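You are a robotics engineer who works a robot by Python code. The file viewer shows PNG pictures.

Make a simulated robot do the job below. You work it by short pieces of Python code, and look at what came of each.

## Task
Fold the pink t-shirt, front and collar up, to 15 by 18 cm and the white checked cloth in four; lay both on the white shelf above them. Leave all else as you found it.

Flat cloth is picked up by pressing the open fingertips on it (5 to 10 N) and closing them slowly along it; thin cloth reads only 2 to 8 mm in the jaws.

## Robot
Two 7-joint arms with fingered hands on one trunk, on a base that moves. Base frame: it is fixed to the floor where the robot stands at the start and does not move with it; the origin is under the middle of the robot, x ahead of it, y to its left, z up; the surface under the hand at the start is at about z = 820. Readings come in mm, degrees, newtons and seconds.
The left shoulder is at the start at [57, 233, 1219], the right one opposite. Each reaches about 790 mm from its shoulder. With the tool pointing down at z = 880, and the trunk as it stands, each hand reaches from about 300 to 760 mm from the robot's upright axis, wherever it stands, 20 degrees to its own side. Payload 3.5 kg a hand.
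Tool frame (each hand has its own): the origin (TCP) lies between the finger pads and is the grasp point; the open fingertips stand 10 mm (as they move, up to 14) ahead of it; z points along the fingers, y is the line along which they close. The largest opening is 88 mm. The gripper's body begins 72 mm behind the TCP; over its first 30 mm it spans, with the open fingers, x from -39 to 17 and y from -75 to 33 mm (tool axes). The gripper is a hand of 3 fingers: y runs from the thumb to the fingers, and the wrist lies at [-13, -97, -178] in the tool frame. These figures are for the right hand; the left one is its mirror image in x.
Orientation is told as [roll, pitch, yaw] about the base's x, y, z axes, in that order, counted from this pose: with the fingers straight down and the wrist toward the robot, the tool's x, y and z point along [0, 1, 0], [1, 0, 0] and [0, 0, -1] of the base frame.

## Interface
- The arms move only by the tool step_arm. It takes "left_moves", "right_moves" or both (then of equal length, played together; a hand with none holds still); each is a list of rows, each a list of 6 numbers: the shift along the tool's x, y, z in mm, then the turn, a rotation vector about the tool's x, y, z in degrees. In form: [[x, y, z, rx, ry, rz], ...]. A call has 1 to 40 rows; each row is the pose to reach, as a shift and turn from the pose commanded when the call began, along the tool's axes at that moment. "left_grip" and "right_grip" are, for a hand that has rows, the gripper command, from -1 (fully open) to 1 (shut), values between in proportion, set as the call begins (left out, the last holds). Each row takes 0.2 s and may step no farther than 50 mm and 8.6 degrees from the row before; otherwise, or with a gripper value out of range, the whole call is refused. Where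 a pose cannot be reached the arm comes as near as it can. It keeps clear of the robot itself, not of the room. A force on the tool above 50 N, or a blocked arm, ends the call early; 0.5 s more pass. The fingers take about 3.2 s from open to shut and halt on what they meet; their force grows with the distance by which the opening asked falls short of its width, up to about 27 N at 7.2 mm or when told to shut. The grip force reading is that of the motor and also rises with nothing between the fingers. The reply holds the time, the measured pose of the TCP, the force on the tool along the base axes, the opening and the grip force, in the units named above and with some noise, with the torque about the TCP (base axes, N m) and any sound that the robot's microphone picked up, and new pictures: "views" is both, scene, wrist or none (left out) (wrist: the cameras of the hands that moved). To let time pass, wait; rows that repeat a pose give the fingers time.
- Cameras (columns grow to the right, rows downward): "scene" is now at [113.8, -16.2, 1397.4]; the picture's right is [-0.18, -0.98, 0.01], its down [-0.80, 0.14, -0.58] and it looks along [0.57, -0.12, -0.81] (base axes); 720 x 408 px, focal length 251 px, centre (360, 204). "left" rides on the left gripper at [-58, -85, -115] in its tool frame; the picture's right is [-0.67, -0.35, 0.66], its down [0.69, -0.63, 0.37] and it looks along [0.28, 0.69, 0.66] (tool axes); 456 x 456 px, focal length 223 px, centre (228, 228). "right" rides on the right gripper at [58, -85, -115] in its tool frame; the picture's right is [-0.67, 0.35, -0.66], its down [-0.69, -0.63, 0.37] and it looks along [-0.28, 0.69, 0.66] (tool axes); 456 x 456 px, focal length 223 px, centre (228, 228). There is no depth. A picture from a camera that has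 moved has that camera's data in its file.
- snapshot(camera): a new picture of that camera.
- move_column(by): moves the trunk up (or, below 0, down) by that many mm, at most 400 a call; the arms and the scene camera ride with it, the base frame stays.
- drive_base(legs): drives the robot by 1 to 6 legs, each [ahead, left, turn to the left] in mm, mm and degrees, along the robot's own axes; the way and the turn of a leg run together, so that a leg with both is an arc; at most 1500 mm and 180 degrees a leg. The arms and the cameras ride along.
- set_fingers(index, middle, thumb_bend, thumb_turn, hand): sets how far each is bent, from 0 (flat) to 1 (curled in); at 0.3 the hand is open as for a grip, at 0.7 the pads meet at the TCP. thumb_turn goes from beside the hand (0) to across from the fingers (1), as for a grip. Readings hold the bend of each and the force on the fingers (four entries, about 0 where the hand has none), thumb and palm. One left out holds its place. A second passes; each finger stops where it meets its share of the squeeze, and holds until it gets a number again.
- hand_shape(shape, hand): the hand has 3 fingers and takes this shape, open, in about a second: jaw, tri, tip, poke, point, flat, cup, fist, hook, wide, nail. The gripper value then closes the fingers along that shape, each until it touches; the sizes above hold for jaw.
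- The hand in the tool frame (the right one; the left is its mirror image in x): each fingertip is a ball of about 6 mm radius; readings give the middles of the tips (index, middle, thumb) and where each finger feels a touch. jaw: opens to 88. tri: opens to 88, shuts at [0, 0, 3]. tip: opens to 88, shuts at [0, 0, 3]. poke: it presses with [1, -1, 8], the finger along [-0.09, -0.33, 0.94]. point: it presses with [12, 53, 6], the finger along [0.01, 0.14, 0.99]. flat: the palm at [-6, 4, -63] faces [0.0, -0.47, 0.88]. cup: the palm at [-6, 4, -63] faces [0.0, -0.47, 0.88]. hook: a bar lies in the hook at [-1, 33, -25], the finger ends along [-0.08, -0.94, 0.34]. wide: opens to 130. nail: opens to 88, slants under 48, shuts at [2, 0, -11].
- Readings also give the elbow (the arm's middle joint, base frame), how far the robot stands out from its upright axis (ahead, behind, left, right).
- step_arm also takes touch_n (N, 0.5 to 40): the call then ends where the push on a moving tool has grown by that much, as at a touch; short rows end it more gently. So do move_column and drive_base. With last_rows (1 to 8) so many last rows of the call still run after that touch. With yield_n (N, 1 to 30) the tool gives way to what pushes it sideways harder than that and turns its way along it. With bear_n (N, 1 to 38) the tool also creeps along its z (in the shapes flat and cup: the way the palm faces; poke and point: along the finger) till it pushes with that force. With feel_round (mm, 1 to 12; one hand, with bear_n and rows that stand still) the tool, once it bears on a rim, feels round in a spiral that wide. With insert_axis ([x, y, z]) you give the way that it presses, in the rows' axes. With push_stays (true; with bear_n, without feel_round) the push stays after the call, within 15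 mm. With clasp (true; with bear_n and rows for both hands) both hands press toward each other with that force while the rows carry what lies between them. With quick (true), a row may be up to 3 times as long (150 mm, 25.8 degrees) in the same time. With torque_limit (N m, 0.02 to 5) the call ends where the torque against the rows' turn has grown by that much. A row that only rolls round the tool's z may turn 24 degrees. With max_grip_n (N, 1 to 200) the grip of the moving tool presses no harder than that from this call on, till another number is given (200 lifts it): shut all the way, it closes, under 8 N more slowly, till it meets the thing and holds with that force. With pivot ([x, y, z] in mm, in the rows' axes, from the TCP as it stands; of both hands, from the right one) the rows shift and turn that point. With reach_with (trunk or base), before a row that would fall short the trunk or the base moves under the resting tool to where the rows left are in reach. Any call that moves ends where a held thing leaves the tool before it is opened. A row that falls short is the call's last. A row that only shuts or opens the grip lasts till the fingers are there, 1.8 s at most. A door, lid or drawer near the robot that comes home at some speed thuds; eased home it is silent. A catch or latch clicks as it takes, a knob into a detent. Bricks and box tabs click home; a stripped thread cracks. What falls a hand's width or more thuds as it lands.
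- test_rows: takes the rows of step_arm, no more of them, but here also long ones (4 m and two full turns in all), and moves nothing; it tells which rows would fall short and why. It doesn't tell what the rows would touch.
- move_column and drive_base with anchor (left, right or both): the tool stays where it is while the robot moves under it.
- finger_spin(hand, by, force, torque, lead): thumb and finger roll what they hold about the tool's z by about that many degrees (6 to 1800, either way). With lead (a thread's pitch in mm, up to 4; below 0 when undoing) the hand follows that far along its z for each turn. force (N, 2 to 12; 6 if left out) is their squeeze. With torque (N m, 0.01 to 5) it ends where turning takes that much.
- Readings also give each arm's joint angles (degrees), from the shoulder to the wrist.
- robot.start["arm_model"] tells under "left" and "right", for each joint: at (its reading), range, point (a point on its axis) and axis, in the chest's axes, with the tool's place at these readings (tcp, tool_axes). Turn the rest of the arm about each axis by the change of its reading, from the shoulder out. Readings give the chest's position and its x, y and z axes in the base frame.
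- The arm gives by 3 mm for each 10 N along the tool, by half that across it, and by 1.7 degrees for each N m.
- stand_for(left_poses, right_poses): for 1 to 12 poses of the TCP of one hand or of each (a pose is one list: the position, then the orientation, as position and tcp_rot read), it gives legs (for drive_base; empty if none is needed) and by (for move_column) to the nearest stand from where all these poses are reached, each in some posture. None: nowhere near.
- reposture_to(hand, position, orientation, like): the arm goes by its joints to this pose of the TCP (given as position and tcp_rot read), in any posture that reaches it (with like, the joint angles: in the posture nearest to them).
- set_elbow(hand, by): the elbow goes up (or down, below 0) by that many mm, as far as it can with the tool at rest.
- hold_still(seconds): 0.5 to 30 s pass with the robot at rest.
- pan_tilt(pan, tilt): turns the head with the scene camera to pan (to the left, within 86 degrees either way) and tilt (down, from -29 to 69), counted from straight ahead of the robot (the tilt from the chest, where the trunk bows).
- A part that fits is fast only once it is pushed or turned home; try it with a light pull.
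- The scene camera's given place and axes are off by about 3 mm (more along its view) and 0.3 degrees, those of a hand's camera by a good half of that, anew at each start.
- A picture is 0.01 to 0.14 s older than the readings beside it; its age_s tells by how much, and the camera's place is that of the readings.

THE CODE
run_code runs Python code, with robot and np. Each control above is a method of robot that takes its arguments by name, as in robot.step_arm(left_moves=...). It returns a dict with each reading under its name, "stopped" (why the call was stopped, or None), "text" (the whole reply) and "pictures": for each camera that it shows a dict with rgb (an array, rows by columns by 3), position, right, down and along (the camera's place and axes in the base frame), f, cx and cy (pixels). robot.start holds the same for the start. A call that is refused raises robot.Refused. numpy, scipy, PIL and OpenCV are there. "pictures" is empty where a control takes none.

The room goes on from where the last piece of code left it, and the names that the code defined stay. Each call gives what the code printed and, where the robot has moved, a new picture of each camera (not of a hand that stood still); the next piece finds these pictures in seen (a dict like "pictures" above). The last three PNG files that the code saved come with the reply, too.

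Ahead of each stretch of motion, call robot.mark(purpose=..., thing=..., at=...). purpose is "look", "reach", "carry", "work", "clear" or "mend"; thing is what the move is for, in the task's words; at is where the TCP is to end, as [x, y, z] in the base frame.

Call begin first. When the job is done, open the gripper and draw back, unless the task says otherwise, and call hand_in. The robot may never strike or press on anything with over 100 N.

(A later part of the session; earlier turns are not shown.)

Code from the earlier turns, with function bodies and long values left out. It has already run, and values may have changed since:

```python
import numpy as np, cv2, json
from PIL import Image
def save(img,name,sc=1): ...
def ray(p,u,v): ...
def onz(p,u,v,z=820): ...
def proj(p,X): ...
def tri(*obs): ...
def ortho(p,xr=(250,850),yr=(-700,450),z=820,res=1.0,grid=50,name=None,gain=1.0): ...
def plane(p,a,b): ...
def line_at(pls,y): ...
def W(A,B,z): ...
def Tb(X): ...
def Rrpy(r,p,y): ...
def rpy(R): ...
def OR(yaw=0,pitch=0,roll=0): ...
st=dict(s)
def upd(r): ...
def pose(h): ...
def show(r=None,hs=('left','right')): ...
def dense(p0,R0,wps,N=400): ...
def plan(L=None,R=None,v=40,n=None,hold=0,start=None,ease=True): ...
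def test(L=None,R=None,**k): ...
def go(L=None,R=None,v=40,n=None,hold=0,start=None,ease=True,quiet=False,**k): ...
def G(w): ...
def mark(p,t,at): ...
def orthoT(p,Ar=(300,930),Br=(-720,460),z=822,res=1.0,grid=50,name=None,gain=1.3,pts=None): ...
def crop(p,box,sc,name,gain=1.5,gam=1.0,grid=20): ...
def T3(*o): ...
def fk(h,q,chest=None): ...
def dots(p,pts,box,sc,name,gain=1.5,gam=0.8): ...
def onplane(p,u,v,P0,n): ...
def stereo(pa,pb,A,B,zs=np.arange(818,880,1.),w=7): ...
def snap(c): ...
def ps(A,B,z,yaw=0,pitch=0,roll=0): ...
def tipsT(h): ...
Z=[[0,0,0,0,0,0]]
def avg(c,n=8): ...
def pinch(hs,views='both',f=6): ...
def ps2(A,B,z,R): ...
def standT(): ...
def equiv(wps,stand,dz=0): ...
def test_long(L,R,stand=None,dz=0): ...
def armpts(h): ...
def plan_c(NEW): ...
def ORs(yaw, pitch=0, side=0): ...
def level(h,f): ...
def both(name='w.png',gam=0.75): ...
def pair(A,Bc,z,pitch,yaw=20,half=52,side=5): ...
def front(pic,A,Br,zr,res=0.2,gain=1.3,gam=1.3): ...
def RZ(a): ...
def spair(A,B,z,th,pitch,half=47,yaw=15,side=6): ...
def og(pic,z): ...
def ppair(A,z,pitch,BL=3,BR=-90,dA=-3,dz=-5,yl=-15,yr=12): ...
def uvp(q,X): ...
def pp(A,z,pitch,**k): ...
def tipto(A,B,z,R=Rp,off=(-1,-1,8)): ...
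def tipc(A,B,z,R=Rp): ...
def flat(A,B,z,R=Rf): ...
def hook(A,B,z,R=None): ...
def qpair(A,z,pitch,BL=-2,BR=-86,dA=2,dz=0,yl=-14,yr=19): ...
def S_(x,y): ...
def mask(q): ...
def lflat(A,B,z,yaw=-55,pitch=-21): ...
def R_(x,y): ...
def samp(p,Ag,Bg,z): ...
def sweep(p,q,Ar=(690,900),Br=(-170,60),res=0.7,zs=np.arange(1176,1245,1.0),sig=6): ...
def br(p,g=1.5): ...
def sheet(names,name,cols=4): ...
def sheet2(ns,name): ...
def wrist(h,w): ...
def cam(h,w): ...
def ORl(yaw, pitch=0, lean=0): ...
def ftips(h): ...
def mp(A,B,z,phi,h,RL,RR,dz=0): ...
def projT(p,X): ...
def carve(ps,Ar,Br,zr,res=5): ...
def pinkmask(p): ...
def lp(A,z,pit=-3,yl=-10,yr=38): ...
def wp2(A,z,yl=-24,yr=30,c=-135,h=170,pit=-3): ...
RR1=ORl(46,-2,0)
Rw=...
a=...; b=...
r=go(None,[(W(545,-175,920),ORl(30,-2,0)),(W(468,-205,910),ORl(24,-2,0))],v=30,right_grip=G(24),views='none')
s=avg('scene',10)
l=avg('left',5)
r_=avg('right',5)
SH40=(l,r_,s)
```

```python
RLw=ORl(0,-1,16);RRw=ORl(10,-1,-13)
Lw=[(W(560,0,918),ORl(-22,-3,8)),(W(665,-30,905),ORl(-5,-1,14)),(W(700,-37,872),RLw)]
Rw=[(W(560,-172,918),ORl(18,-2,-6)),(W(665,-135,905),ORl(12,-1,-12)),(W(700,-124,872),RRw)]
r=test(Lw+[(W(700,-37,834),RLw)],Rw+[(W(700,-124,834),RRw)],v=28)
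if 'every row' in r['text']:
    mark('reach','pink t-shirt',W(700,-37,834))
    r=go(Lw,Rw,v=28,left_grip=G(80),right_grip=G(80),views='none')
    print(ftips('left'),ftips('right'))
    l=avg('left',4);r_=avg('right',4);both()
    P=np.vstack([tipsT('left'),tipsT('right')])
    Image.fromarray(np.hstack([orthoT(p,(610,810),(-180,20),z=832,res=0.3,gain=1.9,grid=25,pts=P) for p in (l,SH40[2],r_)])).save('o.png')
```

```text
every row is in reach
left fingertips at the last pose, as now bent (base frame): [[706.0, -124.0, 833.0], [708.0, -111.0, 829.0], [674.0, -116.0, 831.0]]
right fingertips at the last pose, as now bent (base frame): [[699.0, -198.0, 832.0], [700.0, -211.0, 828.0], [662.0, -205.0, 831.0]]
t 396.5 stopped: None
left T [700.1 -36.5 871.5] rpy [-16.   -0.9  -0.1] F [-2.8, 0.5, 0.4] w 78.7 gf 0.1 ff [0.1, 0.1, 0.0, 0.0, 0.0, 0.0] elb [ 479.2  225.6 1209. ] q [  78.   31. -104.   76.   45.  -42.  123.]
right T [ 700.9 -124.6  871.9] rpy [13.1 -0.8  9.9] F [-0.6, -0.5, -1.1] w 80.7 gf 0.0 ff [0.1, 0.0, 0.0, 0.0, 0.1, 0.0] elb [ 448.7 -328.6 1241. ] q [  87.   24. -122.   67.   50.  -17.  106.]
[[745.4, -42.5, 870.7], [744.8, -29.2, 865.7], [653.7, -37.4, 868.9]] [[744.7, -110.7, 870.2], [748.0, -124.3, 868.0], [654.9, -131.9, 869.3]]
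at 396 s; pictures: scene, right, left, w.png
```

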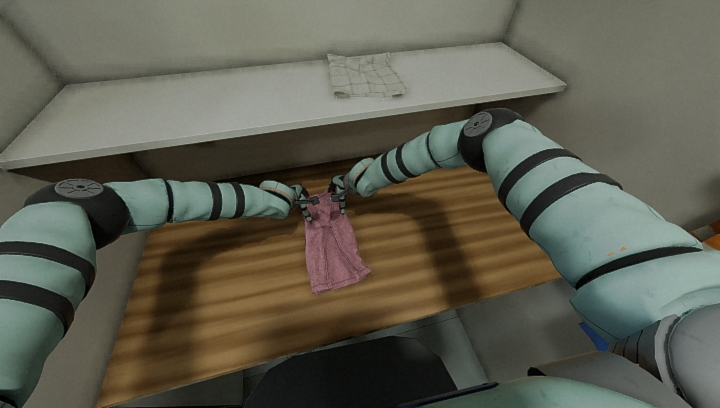

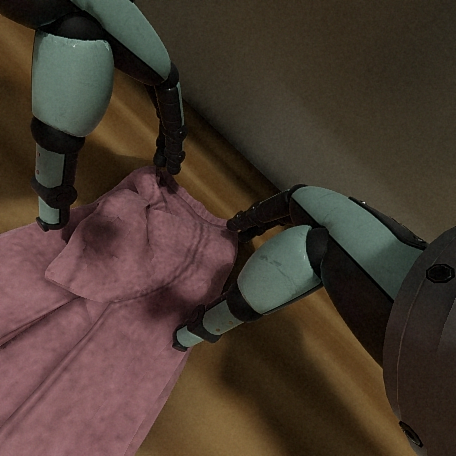

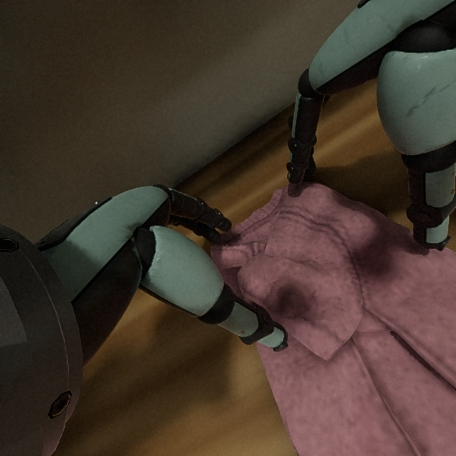

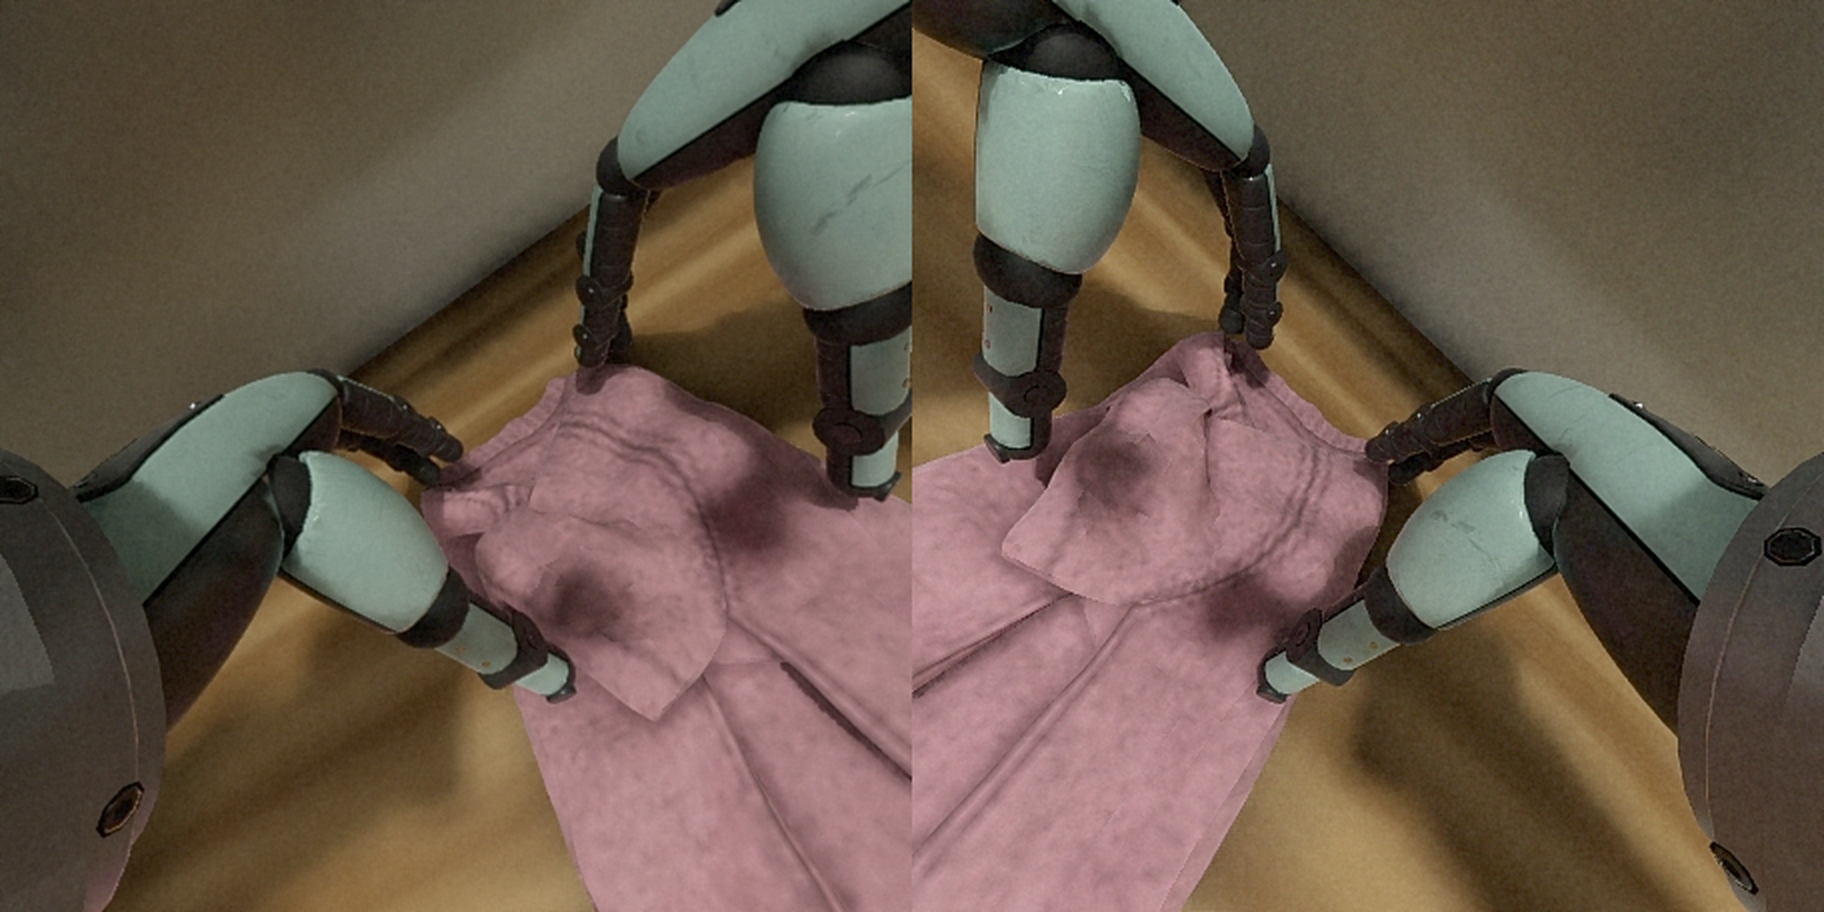

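```python
l=avg('left',5);r_=avg('right',5)
P=np.vstack([tipsT('left'),tipsT('right')])
im=np.hstack([orthoT(p,(610,810),(-180,20),z=838,res=0.3,gain=1.9,grid=25,pts=P) for p in (l,r_)])
Image.fromarray(im).save('o2.png')
Ag,Bg,H,Cc,I=sweep(l,r_,Ar=(620,800),Br=(-170,10),zs=np.arange(820,875,1.0))
print('   ',*['%4d'%b for b in range(0,-170,-10)])
for a in range(790,625,-10):
    i=int((800-a)/0.7)
    print(a,*[('%4d'%(H[i,int((10-b)/0.7)]-822) if Cc[i,int((10-b)/0.7)]>0.45 else '   .') for b in range(0,-170,-10)])
```

```text
0  -10  -20  -30  -40  -50  -60  -70  -80  -90 -100 -110 -120 -130 -140 -150 -160
790    4    .    .    .    .   20   20   20   19   19   43    .    .    .    .    .    .
780    8    .    .    .    .   27   28   31   29   27   25   52    .    .    .    .    .
770   14    .    .    .    .   36   37   38   38   36   34   10    .    .    .    .    .
760   21    .    .    .    .   44   46   49   49   47   43    .    .    9    9   -1    .
750    .    .   45   14   10   46   52   52   52   52   52    .    .   14   11    0   27
740    .   37    2   25   15    .    .   48   50   18   19   20   32   19   10   38    .
730   39   43    .    .   18   19    .   52   52    .   19   20   23   17   11   46    .
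720   47   50   52   42    .    .    .   42    .    .   16   17   36   19   14   35    .
710    .    .    .    .    .    .    .    .    .    .   36    6    5   21   17    .    .
700    .    .    .    .   34    .    .    .    .    .   23   26   28   44    .    .    .
690   27    .    .   24   43    .    .   26   23    .   22   25   28   17    .    .   19
680    .    .    .    .    .    .    .   32   26    .   19    .   34   18    .    .    .
670    .    .    .    .    .   42   34    .   26   25    .   20   28    .    .    .    .
660    8    .    .    .    .   22    .    .    .   22    .    .   27   22    .    .    .
650    3   16   17    .    .   19   25   24   24   21    .    .   25   26   19    .    .
640    .    .    .    .    .   19   26    .    .    .   17   32    .    .    .    .    .
630    .    .    .    .    .   16   30   16   16   17   19    .    .    .    .    .    .
at 396 s; pictures: o2.png
```

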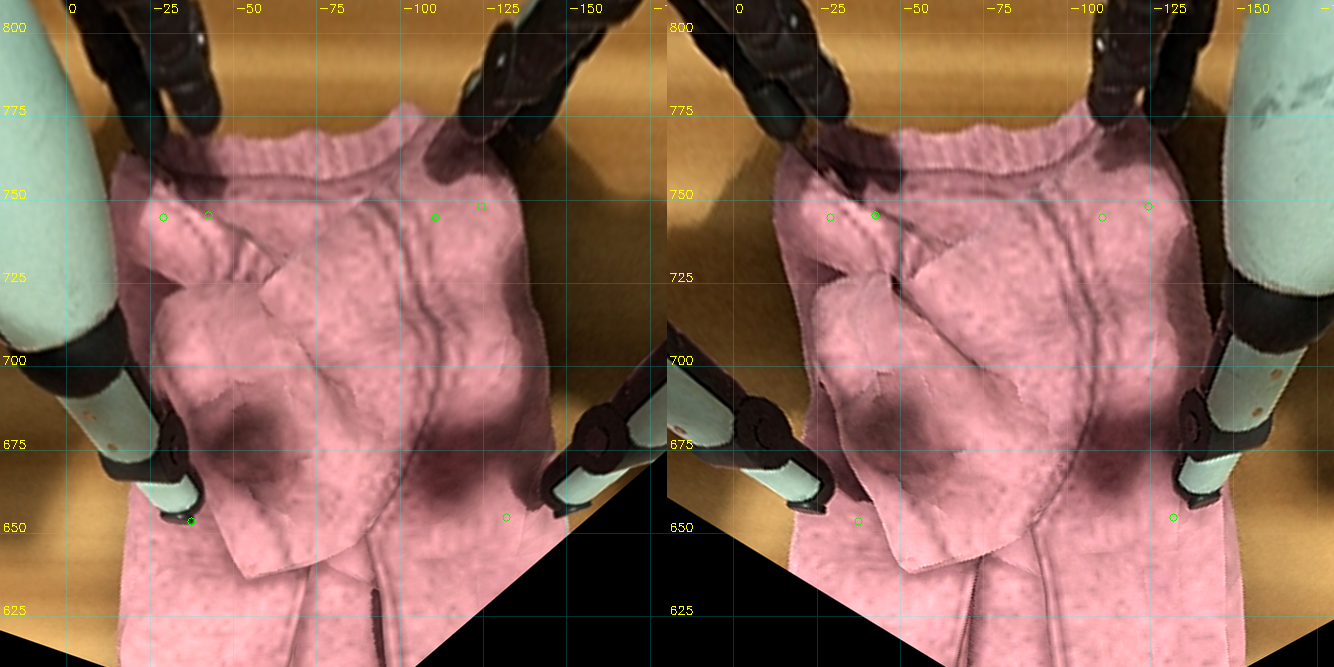

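```python
RLw=ORl(1,-1,15);RRw=ORl(10,-1,-12)
mark('work','pink t-shirt',W(696,-16,833))
r=go([(W(696,-35,850),RLw),(W(696,-35,835),RLw)],[(W(698,-123,850),RRw),(W(698,-123,834),RRw)],v=14,views='none')
print(ftips('left'),ftips('right'))
r=go([(W(696,-17,834),RLw)],[(W(698,-143,833),RRw)],v=5,bear_n=3,views='none')
print(ftips('left'),ftips('right'))
l=avg('left',4);r_=avg('right',4);both()
P=np.vstack([tipsT('left'),tipsT('right')])
Image.fromarray(np.hstack([orthoT(p,(600,810),(-190,30),z=830,res=0.3,gain=1.9,grid=25,pts=P) for p in (l,r_)])).save('o2.png')
```

```text
t 397.6 stopped: None
left T [695.5 -35.5 835.7] rpy [-15.2  -1.1   0.9] F [0.8, 1.7, 2.0] w 78.7 gf 0.0 ff [0.0, 0.0, 0.0, 0.1, 0.0, 0.0] elb [ 472.3  215.7 1179. ] q [  73.   28. -104.   71.   41.  -42.  124.]
right T [ 697.4 -123.3  834.8] rpy [12.  -1.2  9.9] F [1.3, -0.3, 0.2] w 81.0 gf 0.1 ff [0.1, 0.0, 0.0, 0.1, 0.0, 0.1] elb [ 442.9 -321.2 1205. ] q [  81.   21. -119.   61.   47.  -18.  105.]
[[740.9, -40.7, 835.0], [741.2, -26.8, 830.6], [649.1, -37.2, 832.9]] [[741.2, -109.5, 833.3], [744.5, -123.1, 831.4], [651.4, -130.7, 831.9]]
t 399.2 stopped: None
left T [695.7 -18.2 833.6] rpy [-14.9  -1.2   1.1] F [-0.7, 0.3, 5.2] w 79.6 gf 0.0 ff [0.0, 0.0, 0.0, 0.1, 0.0, 0.0] elb [ 469.8  228.5 1179. ] q [  72.   30. -103.   72.   40.  -41.  123.]
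right T [ 698.6 -141.3  832.7] rpy [11.8 -1.2 10.2] F [0.2, 3.0, 6.1] w 80.5 gf 0.1 ff [0.0, 0.0, 0.0, 0.1, 0.0, 0.0] elb [ 441.9 -330.4 1204. ] q [  81.   22. -120.   60.   46.  -16.  103.]
[[741.1, -23.2, 832.9], [741.2, -9.4, 829.5], [649.3, -20.0, 830.7]] [[742.3, -127.3, 831.1], [746.3, -140.9, 829.4], [652.7, -149.0, 829.8]]
at 399 s; pictures: scene, right, left, w.png, o2.png
```

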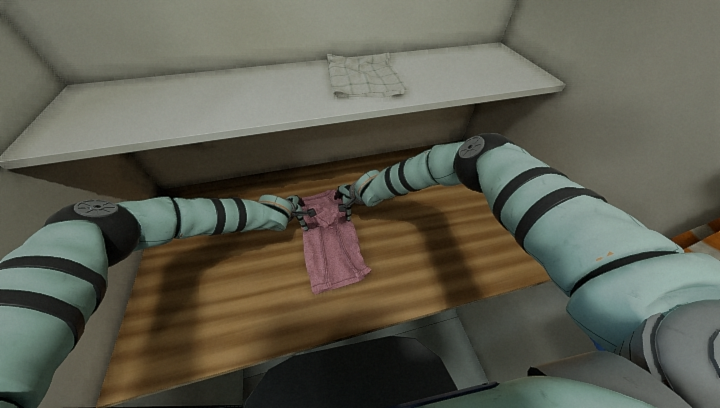

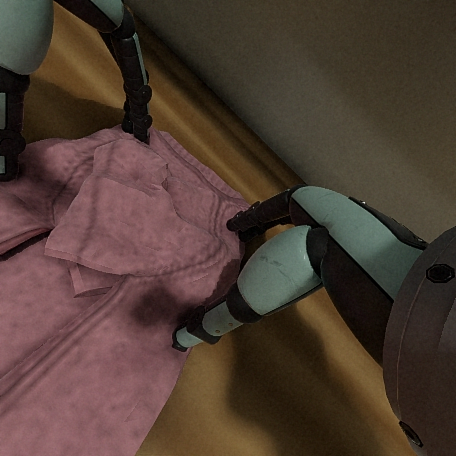

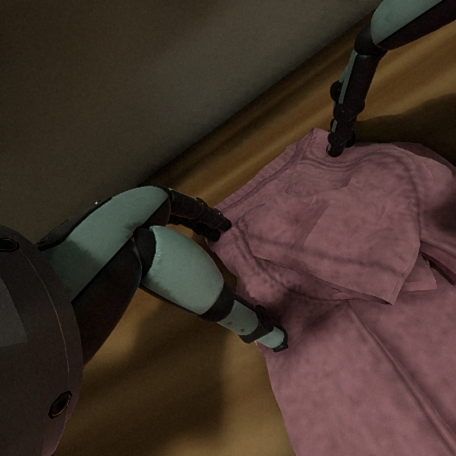

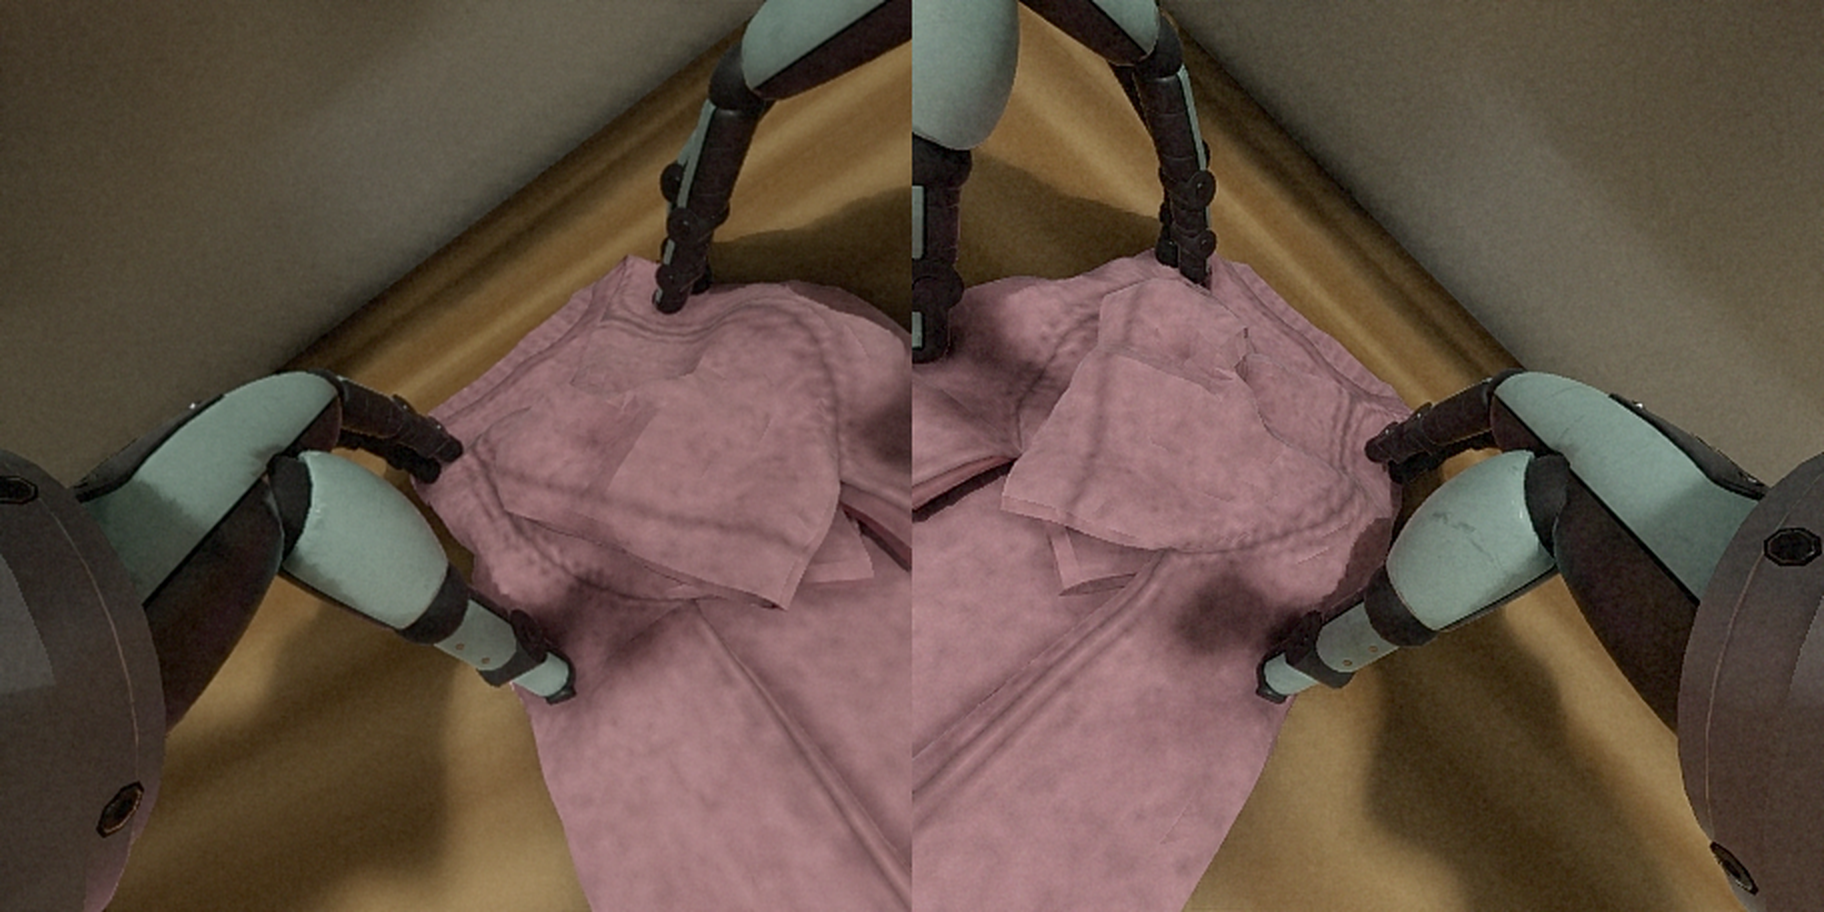

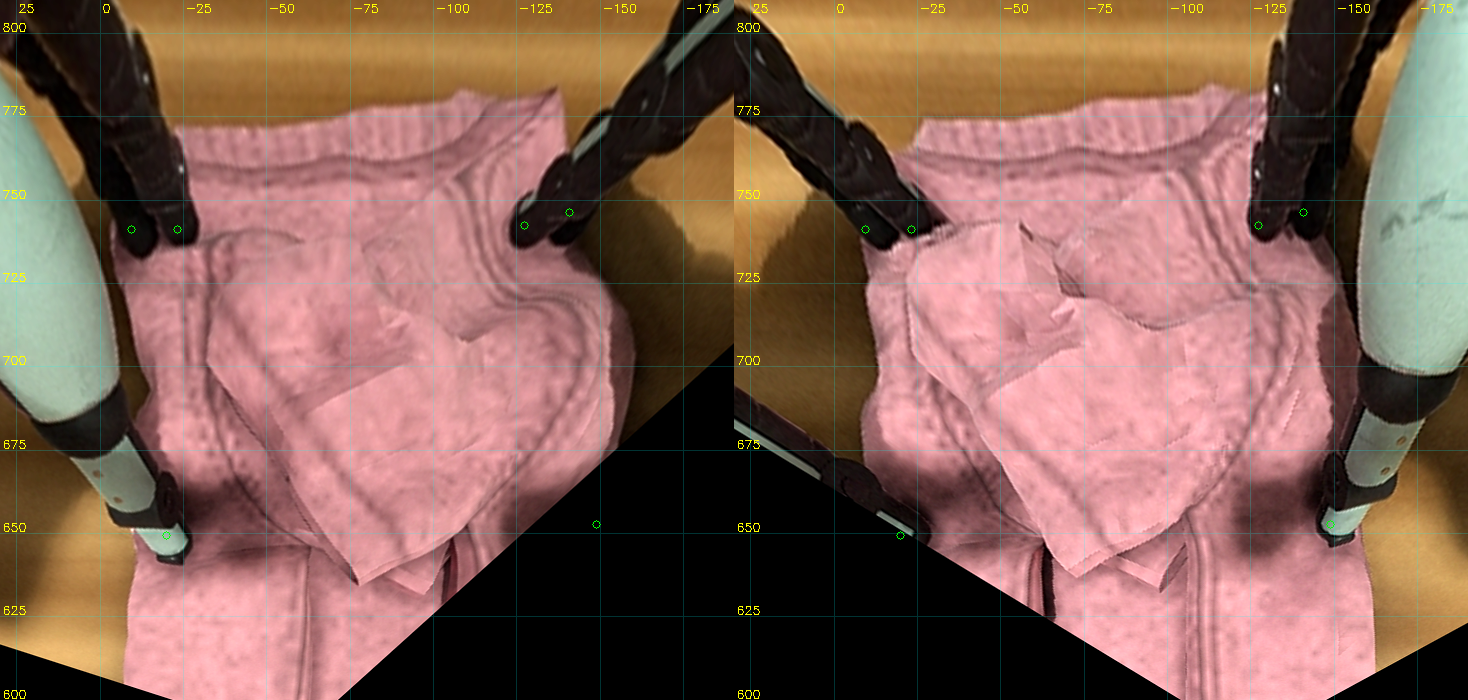

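```python
RLg=ORl(-10,-2,5);RRg=ORl(15,-2,-3)
Lw=[(W(696,-18,858),RLw),(W(660,-18,890),ORl(0,-1,13)),(W(530,-24,900),ORl(-8,-2,7)),(W(466,-30,882),RLg),(W(457,-31,858),RLg)]
Rw=[(W(698,-141,858),RRw),(W(662,-143,890),ORl(11,-1,-10)),(W(538,-146,900),ORl(14,-2,-5)),(W(476,-147,882),RRg),(W(468,-147,858),RRg)]
r=test(Lw,Rw,v=26)
if 'every row' in r['text']:
    mark('clear','pink t-shirt',W(696,-18,858))
    r=go(Lw[:1],Rw[:1],v=14,views='none')
    mark('reach','pink t-shirt',W(457,-31,832))
    r=go(Lw[1:],Rw[1:],v=26,left_grip=G(22),right_grip=G(22),views='none')
    print(ftips('left'),ftips('right'))
    s=avg('scene',8);l=avg('left',4);r_=avg('right',4);SH41=(l,r_,s)
    P=np.vstack([tipsT('left'),tipsT('right')])
    Image.fromarray(np.hstack([orthoT(p,(420,560),(-200,20),z=827,res=0.25,gain=1.8,grid=25,pts=P) for p in (l,r_)])).save('o.png')
    Image.fromarray(np.hstack([orthoT(p,(560,820),(-200,30),z=832,res=0.38,gain=1.8,grid=25) for p in (l,s,r_)])).save('o2.png')
```

```text
every row is in reach
left fingertips at the last pose, as now bent (base frame): [[493.0, -101.0, 856.0], [498.0, -88.0, 855.0], [406.0, -70.0, 854.0]]
right fingertips at the last pose, as now bent (base frame): [[493.0, -188.0, 854.0], [495.0, -203.0, 854.0], [401.0, -206.0, 853.0]]
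t 400.6 stopped: None
left T [697.3 -17.6 856.1] rpy [-15.2  -0.9   1.2] F [0.4, 1.6, 0.6] w 77.5 gf 0.2 ff [0.0, 0.0, 0.1, 0.0, 0.1, 0.0] elb [ 473.8  238.  1195. ] q [  74.   33. -103.   76.   43.  -43.  123.]
right T [ 698.2 -142.9  855.1] rpy [11.8 -0.7 10. ] F [-0.1, -0.5, -0.4] w 79.8 gf 0.1 ff [0.1, 0.1, 0.0, 0.0, 0.1, 0.0] elb [ 444.9 -339.1 1227. ] q [  84.   25. -120.   66.   48.  -18.  104.]
t 404.1 stopped: None
left T [455.5 -30.4 858.8] rpy [ -5.   -1.6 -10. ] F [0.3, 0.7, 1.8] w 22.5 gf 0.0 ff [0.0, 0.1, 0.1, 0.0, 0.0, 0.1] elb [ 461.6  247.7 1166. ] q [  69.   32. -109.  121.   40.  -95.  151.]
right T [ 468.2 -145.1  857.6] rpy [ 3.2 -2.2 14.8] F [-0.7, 0.4, -0.3] w 22.3 gf 0.0 ff [0.1, 0.1, 0.0, 0.0, 0.0, 0.1] elb [ 411.3 -422.5 1200. ] q [  73.   40. -114.  121.   28.  -75.  136.]
[[471.2, -38.1, 856.7], [473.7, -24.9, 855.9], [438.6, -28.1, 856.4]] [[483.2, -135.6, 856.1], [486.7, -149.4, 855.0], [451.9, -149.7, 854.7]]
at 404 s; pictures: scene, right, left, o.png, o2.png
```

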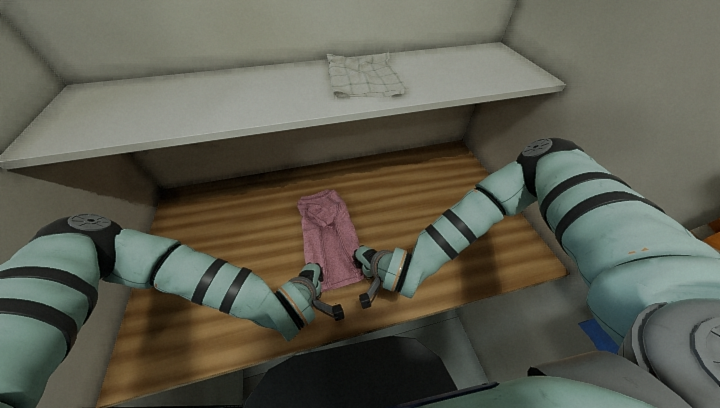

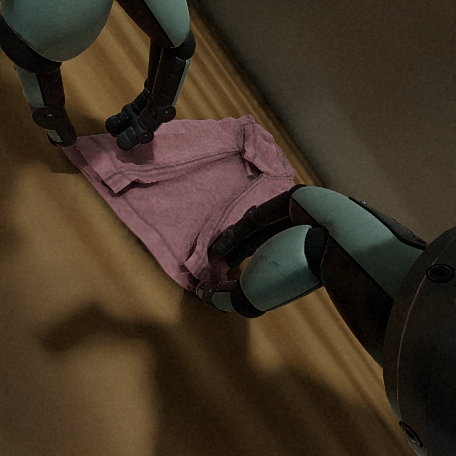

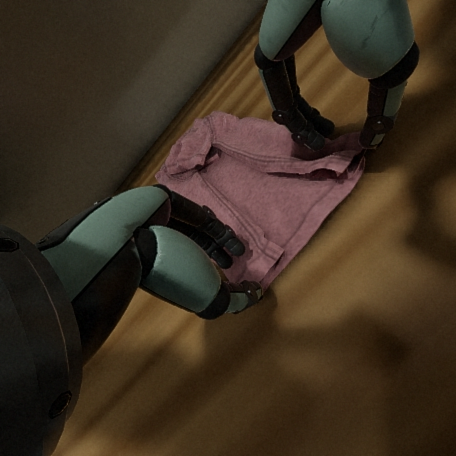

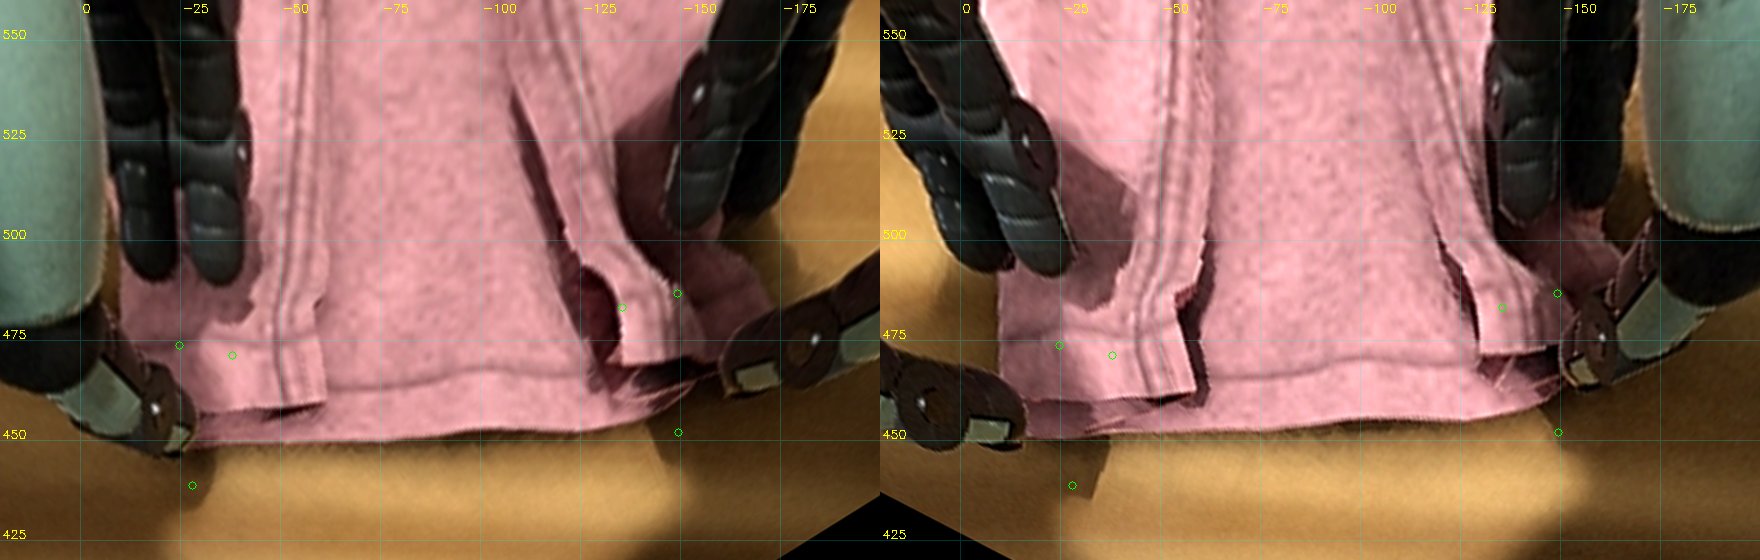

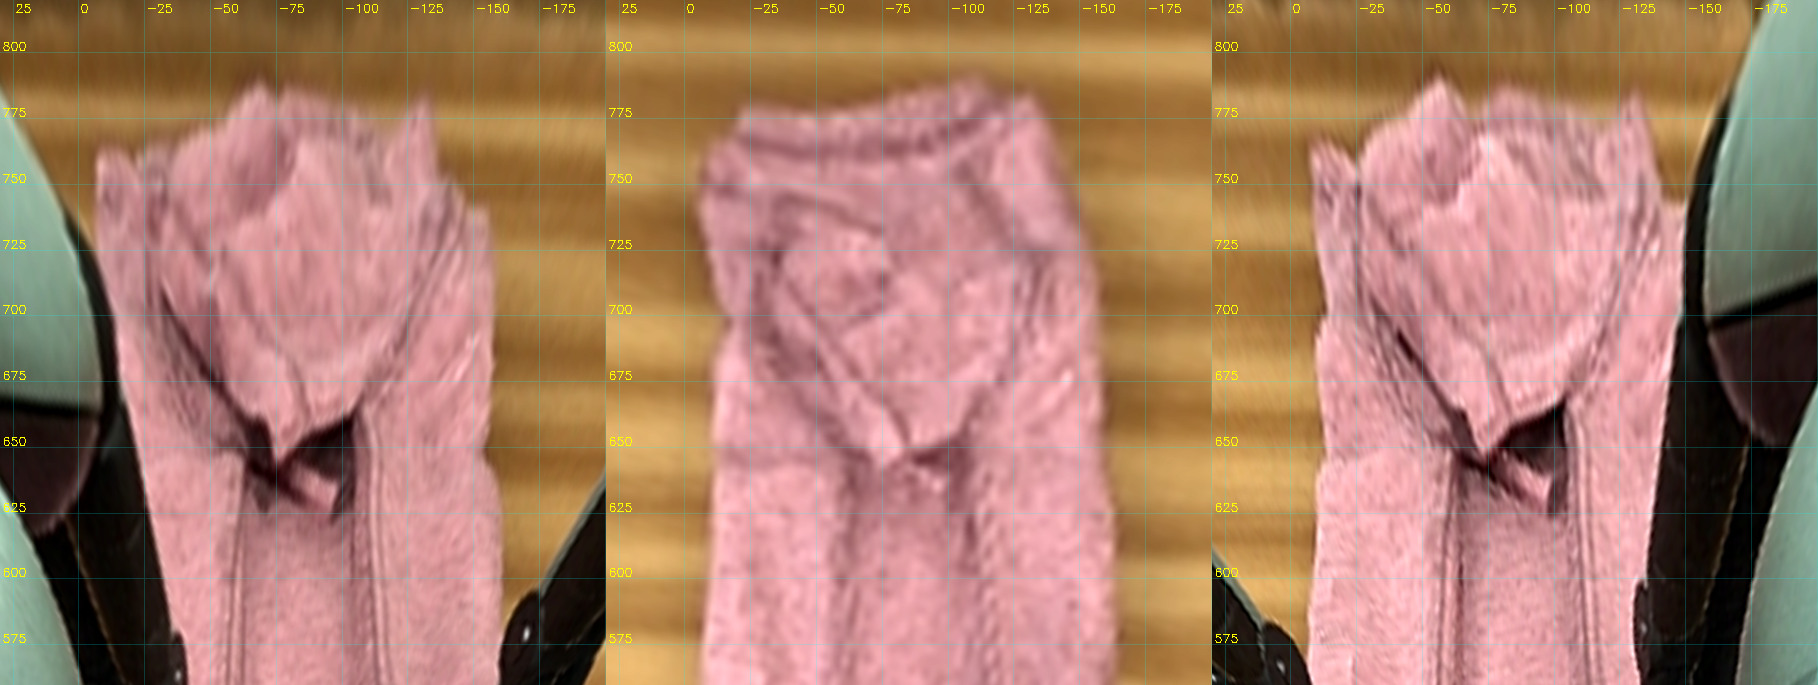

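```python
r=go([(W(457,-30,844),RLg),(W(458,-29,832),RLg)],[(W(468,-149,844),RRg),(W(469,-150,832),RRg)],v=13,views='none')
mark('work','pink t-shirt',W(458,-29,831))
r=upd(robot.step_arm(left_moves=Z*2,right_moves=Z*2,bear_n=6,views='none'));show(r)
r=upd(robot.step_arm(left_moves=Z*2,right_moves=Z*2,bear_n=6,left_grip=1,right_grip=1,views='none'));show(r)
for h in('left','right'): print(h,st[h+'_fingertips'],ftips(h))
l,r_=both()
```

```text
t 405.4 stopped: None
left T [458.5 -29.6 832.8] rpy [ -5.   -2.1 -10. ] F [-1.1, -1.0, 2.2] w 23.0 gf 0.0 ff [0.0, 0.0, 0.0, 0.1, 0.0, 0.0] elb [ 457.   244.1 1153. ] q [  67.   31. -111.  116.   36.  -91.  151.]
right T [ 467.9 -149.7  832.7] rpy [ 2.8 -1.9 14.8] F [0.9, -0.2, 0.6] w 22.5 gf 0.1 ff [0.1, 0.1, 0.1, 0.0, 0.1, 0.1] elb [ 406.1 -421.1 1183. ] q [  70.   38. -115.  117.   25.  -73.  135.]
t 406.3 stopped: None
left T [458.6 -29.6 832.2] rpy [ -4.9  -2.3 -10. ] F [-0.1, -0.9, 7.8] w 23.0 gf 0.1 ff [0.0, 0.1, 0.0, 0.1, 0.1, 0.0] elb [ 456.  244. 1152.] q [  67.   31. -111.  116.   35.  -92.  151.]
right T [ 468.3 -149.8  831.9] rpy [ 2.8 -2.1 14.8] F [0.4, -0.1, 4.5] w 21.6 gf 0.0 ff [0.0, 0.0, 0.0, 0.0, 0.1, 0.0] elb [ 406.1 -421.1 1182. ] q [  70.   38. -115.  116.   24.  -73.  135.]
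t 408.6 stopped: None
left T [458.  -29.2 833. ] rpy [ -5.   -2.2 -10. ] F [-1.7, -0.8, 5.3] w 0.0 gf 16.2 ff [0.1, 0.0, 0.1, 0.0, 0.1, 0.0] elb [ 457.   244.1 1153. ] q [  67.   31. -111.  116.   36.  -92.  151.]
right T [ 468.4 -149.4  832.1] rpy [ 2.8 -2.  14.8] F [1.0, 0.6, 4.9] w 0.0 gf 15.9 ff [0.1, 0.0, 0.1, 0.0, 0.1, 0.0] elb [ 406.1 -421.1 1183. ] q [  70.   38. -115.  116.   24.  -73.  135.]
left [[-5.7, 0.4, 2.4], [8.2, 2.7, 2.7], [0.7, -5.9, 3.1]] [[457.4, -35.0, 831.1], [462.1, -21.8, 829.7], [452.4, -27.7, 829.6]]
right [[7.3, 4.3, 2.9], [-9.0, 1.7, 3.9], [-0.7, -4.0, 3.1]] [[470.7, -141.0, 829.7], [472.4, -157.4, 827.8], [464.8, -150.9, 828.8]]
at 409 s; pictures: scene, right, left, w.png
```

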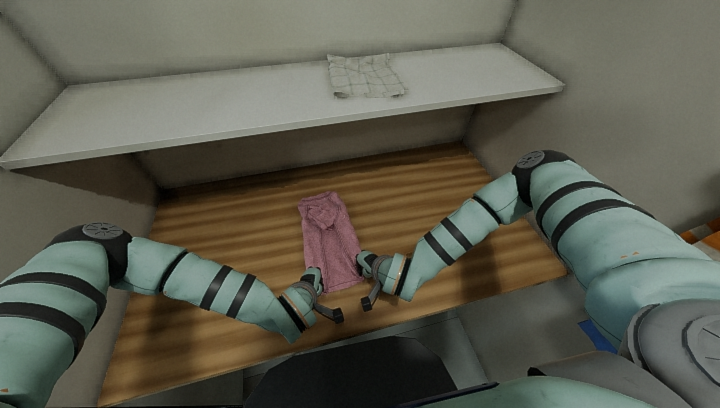

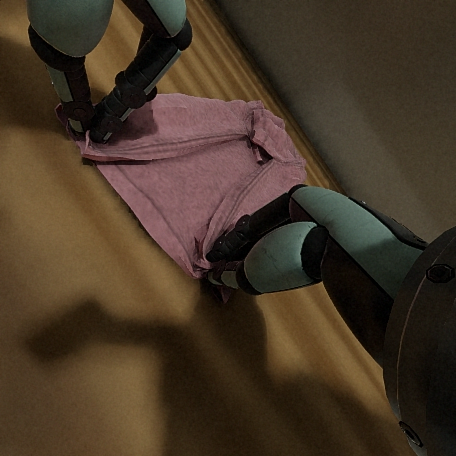

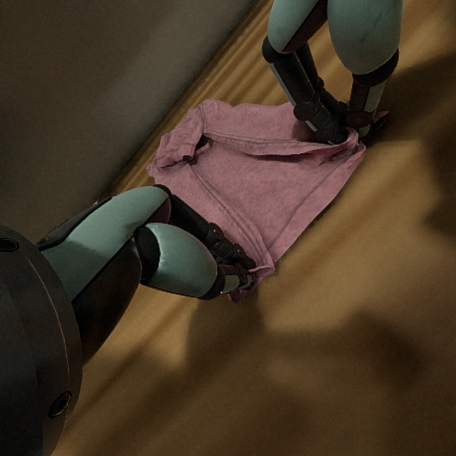

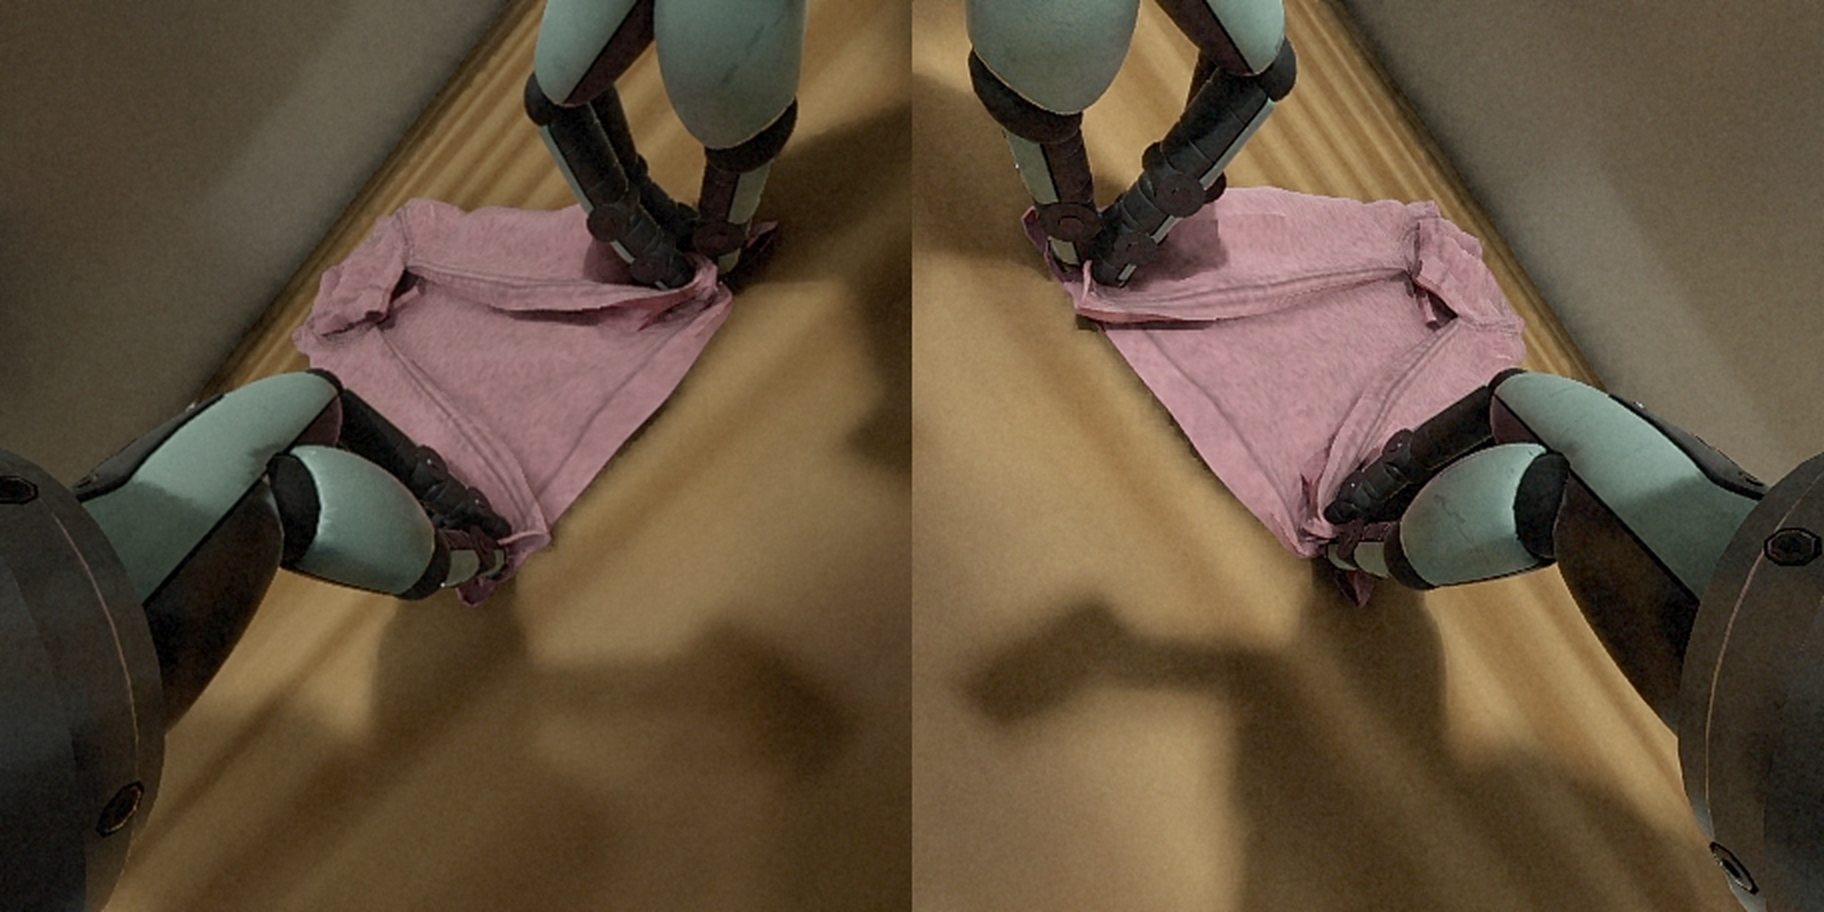

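```python
def tp(A,z,BL,BR,dA=8,pit=-2,yl=-10,yr=15): return (W(A,BL,z),ORl(yl,pit,5)),(W(A+dA,BR,z),ORl(yr,pit,-3))
w=[tp(468,872,-28,-148,10),tp(515,922,-26,-145,9),tp(595,942,-23,-141,8),tp(675,912,-20,-138,7),tp(716,872,-18,-136,6),tp(726,853,-18,-136,6)]
r=test([x[0] for x in w],[x[1] for x in w],v=20)
if 'every row' in r['text']:
    mark('work','pink t-shirt',W(726,-18,853))
    r=go([x[0] for x in w],[x[1] for x in w],v=20,views='none')
    for h in('left','right'): print(h,st[h+'_fingertips'])
    s=avg('scene',8);l=avg('left',4);r_=avg('right',4);SH42=(l,r_,s);both()
    Image.fromarray(np.hstack([orthoT(p,(560,820),(-200,30),z=832,res=0.38,gain=1.8,grid=25) for p in (l,s,r_)])).save('o2.png')
```

```text
every row is in reach
left fingertips at the last pose, as now bent (base frame): [[717.0, -106.0, 850.0], [725.0, -95.0, 848.0], [716.0, -98.0, 848.0]]
right fingertips at the last pose, as now bent (base frame): [[713.0, -211.0, 848.0], [715.0, -227.0, 846.0], [709.0, -219.0, 848.0]]
t 416.7 stopped: None
left T [727.2 -18.7 851.6] rpy [ -5.   -2.2 -10. ] F [0.1, -0.1, 0.0] w 0.0 gf 16.2 ff [0.0, 0.0, 0.0, 0.0, 0.0, 0.0] elb [ 478.7  204.4 1198. ] q [  77.   27. -106.   64.   52.  -37.   99.]
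right T [ 732.3 -136.7  850.6] rpy [ 3.4 -2.1 15.2] F [0.4, 0.0, -0.6] w 0.0 gf 15.9 ff [0.0, 0.0, 0.0, 0.1, 0.0, 0.1] elb [ 445.9 -303.8 1208. ] q [  83.   18. -120.   52.   71.  -18.   74.]
left [[-4.8, -4.0, -0.2], [9.9, 4.2, 4.1], [2.7, -1.8, 0.8]]
right [[2.9, 6.0, 3.7], [-11.5, 1.4, 4.0], [-2.7, -0.2, 1.8]]
at 417 s; pictures: scene, right, left, w.png, o2.png
```

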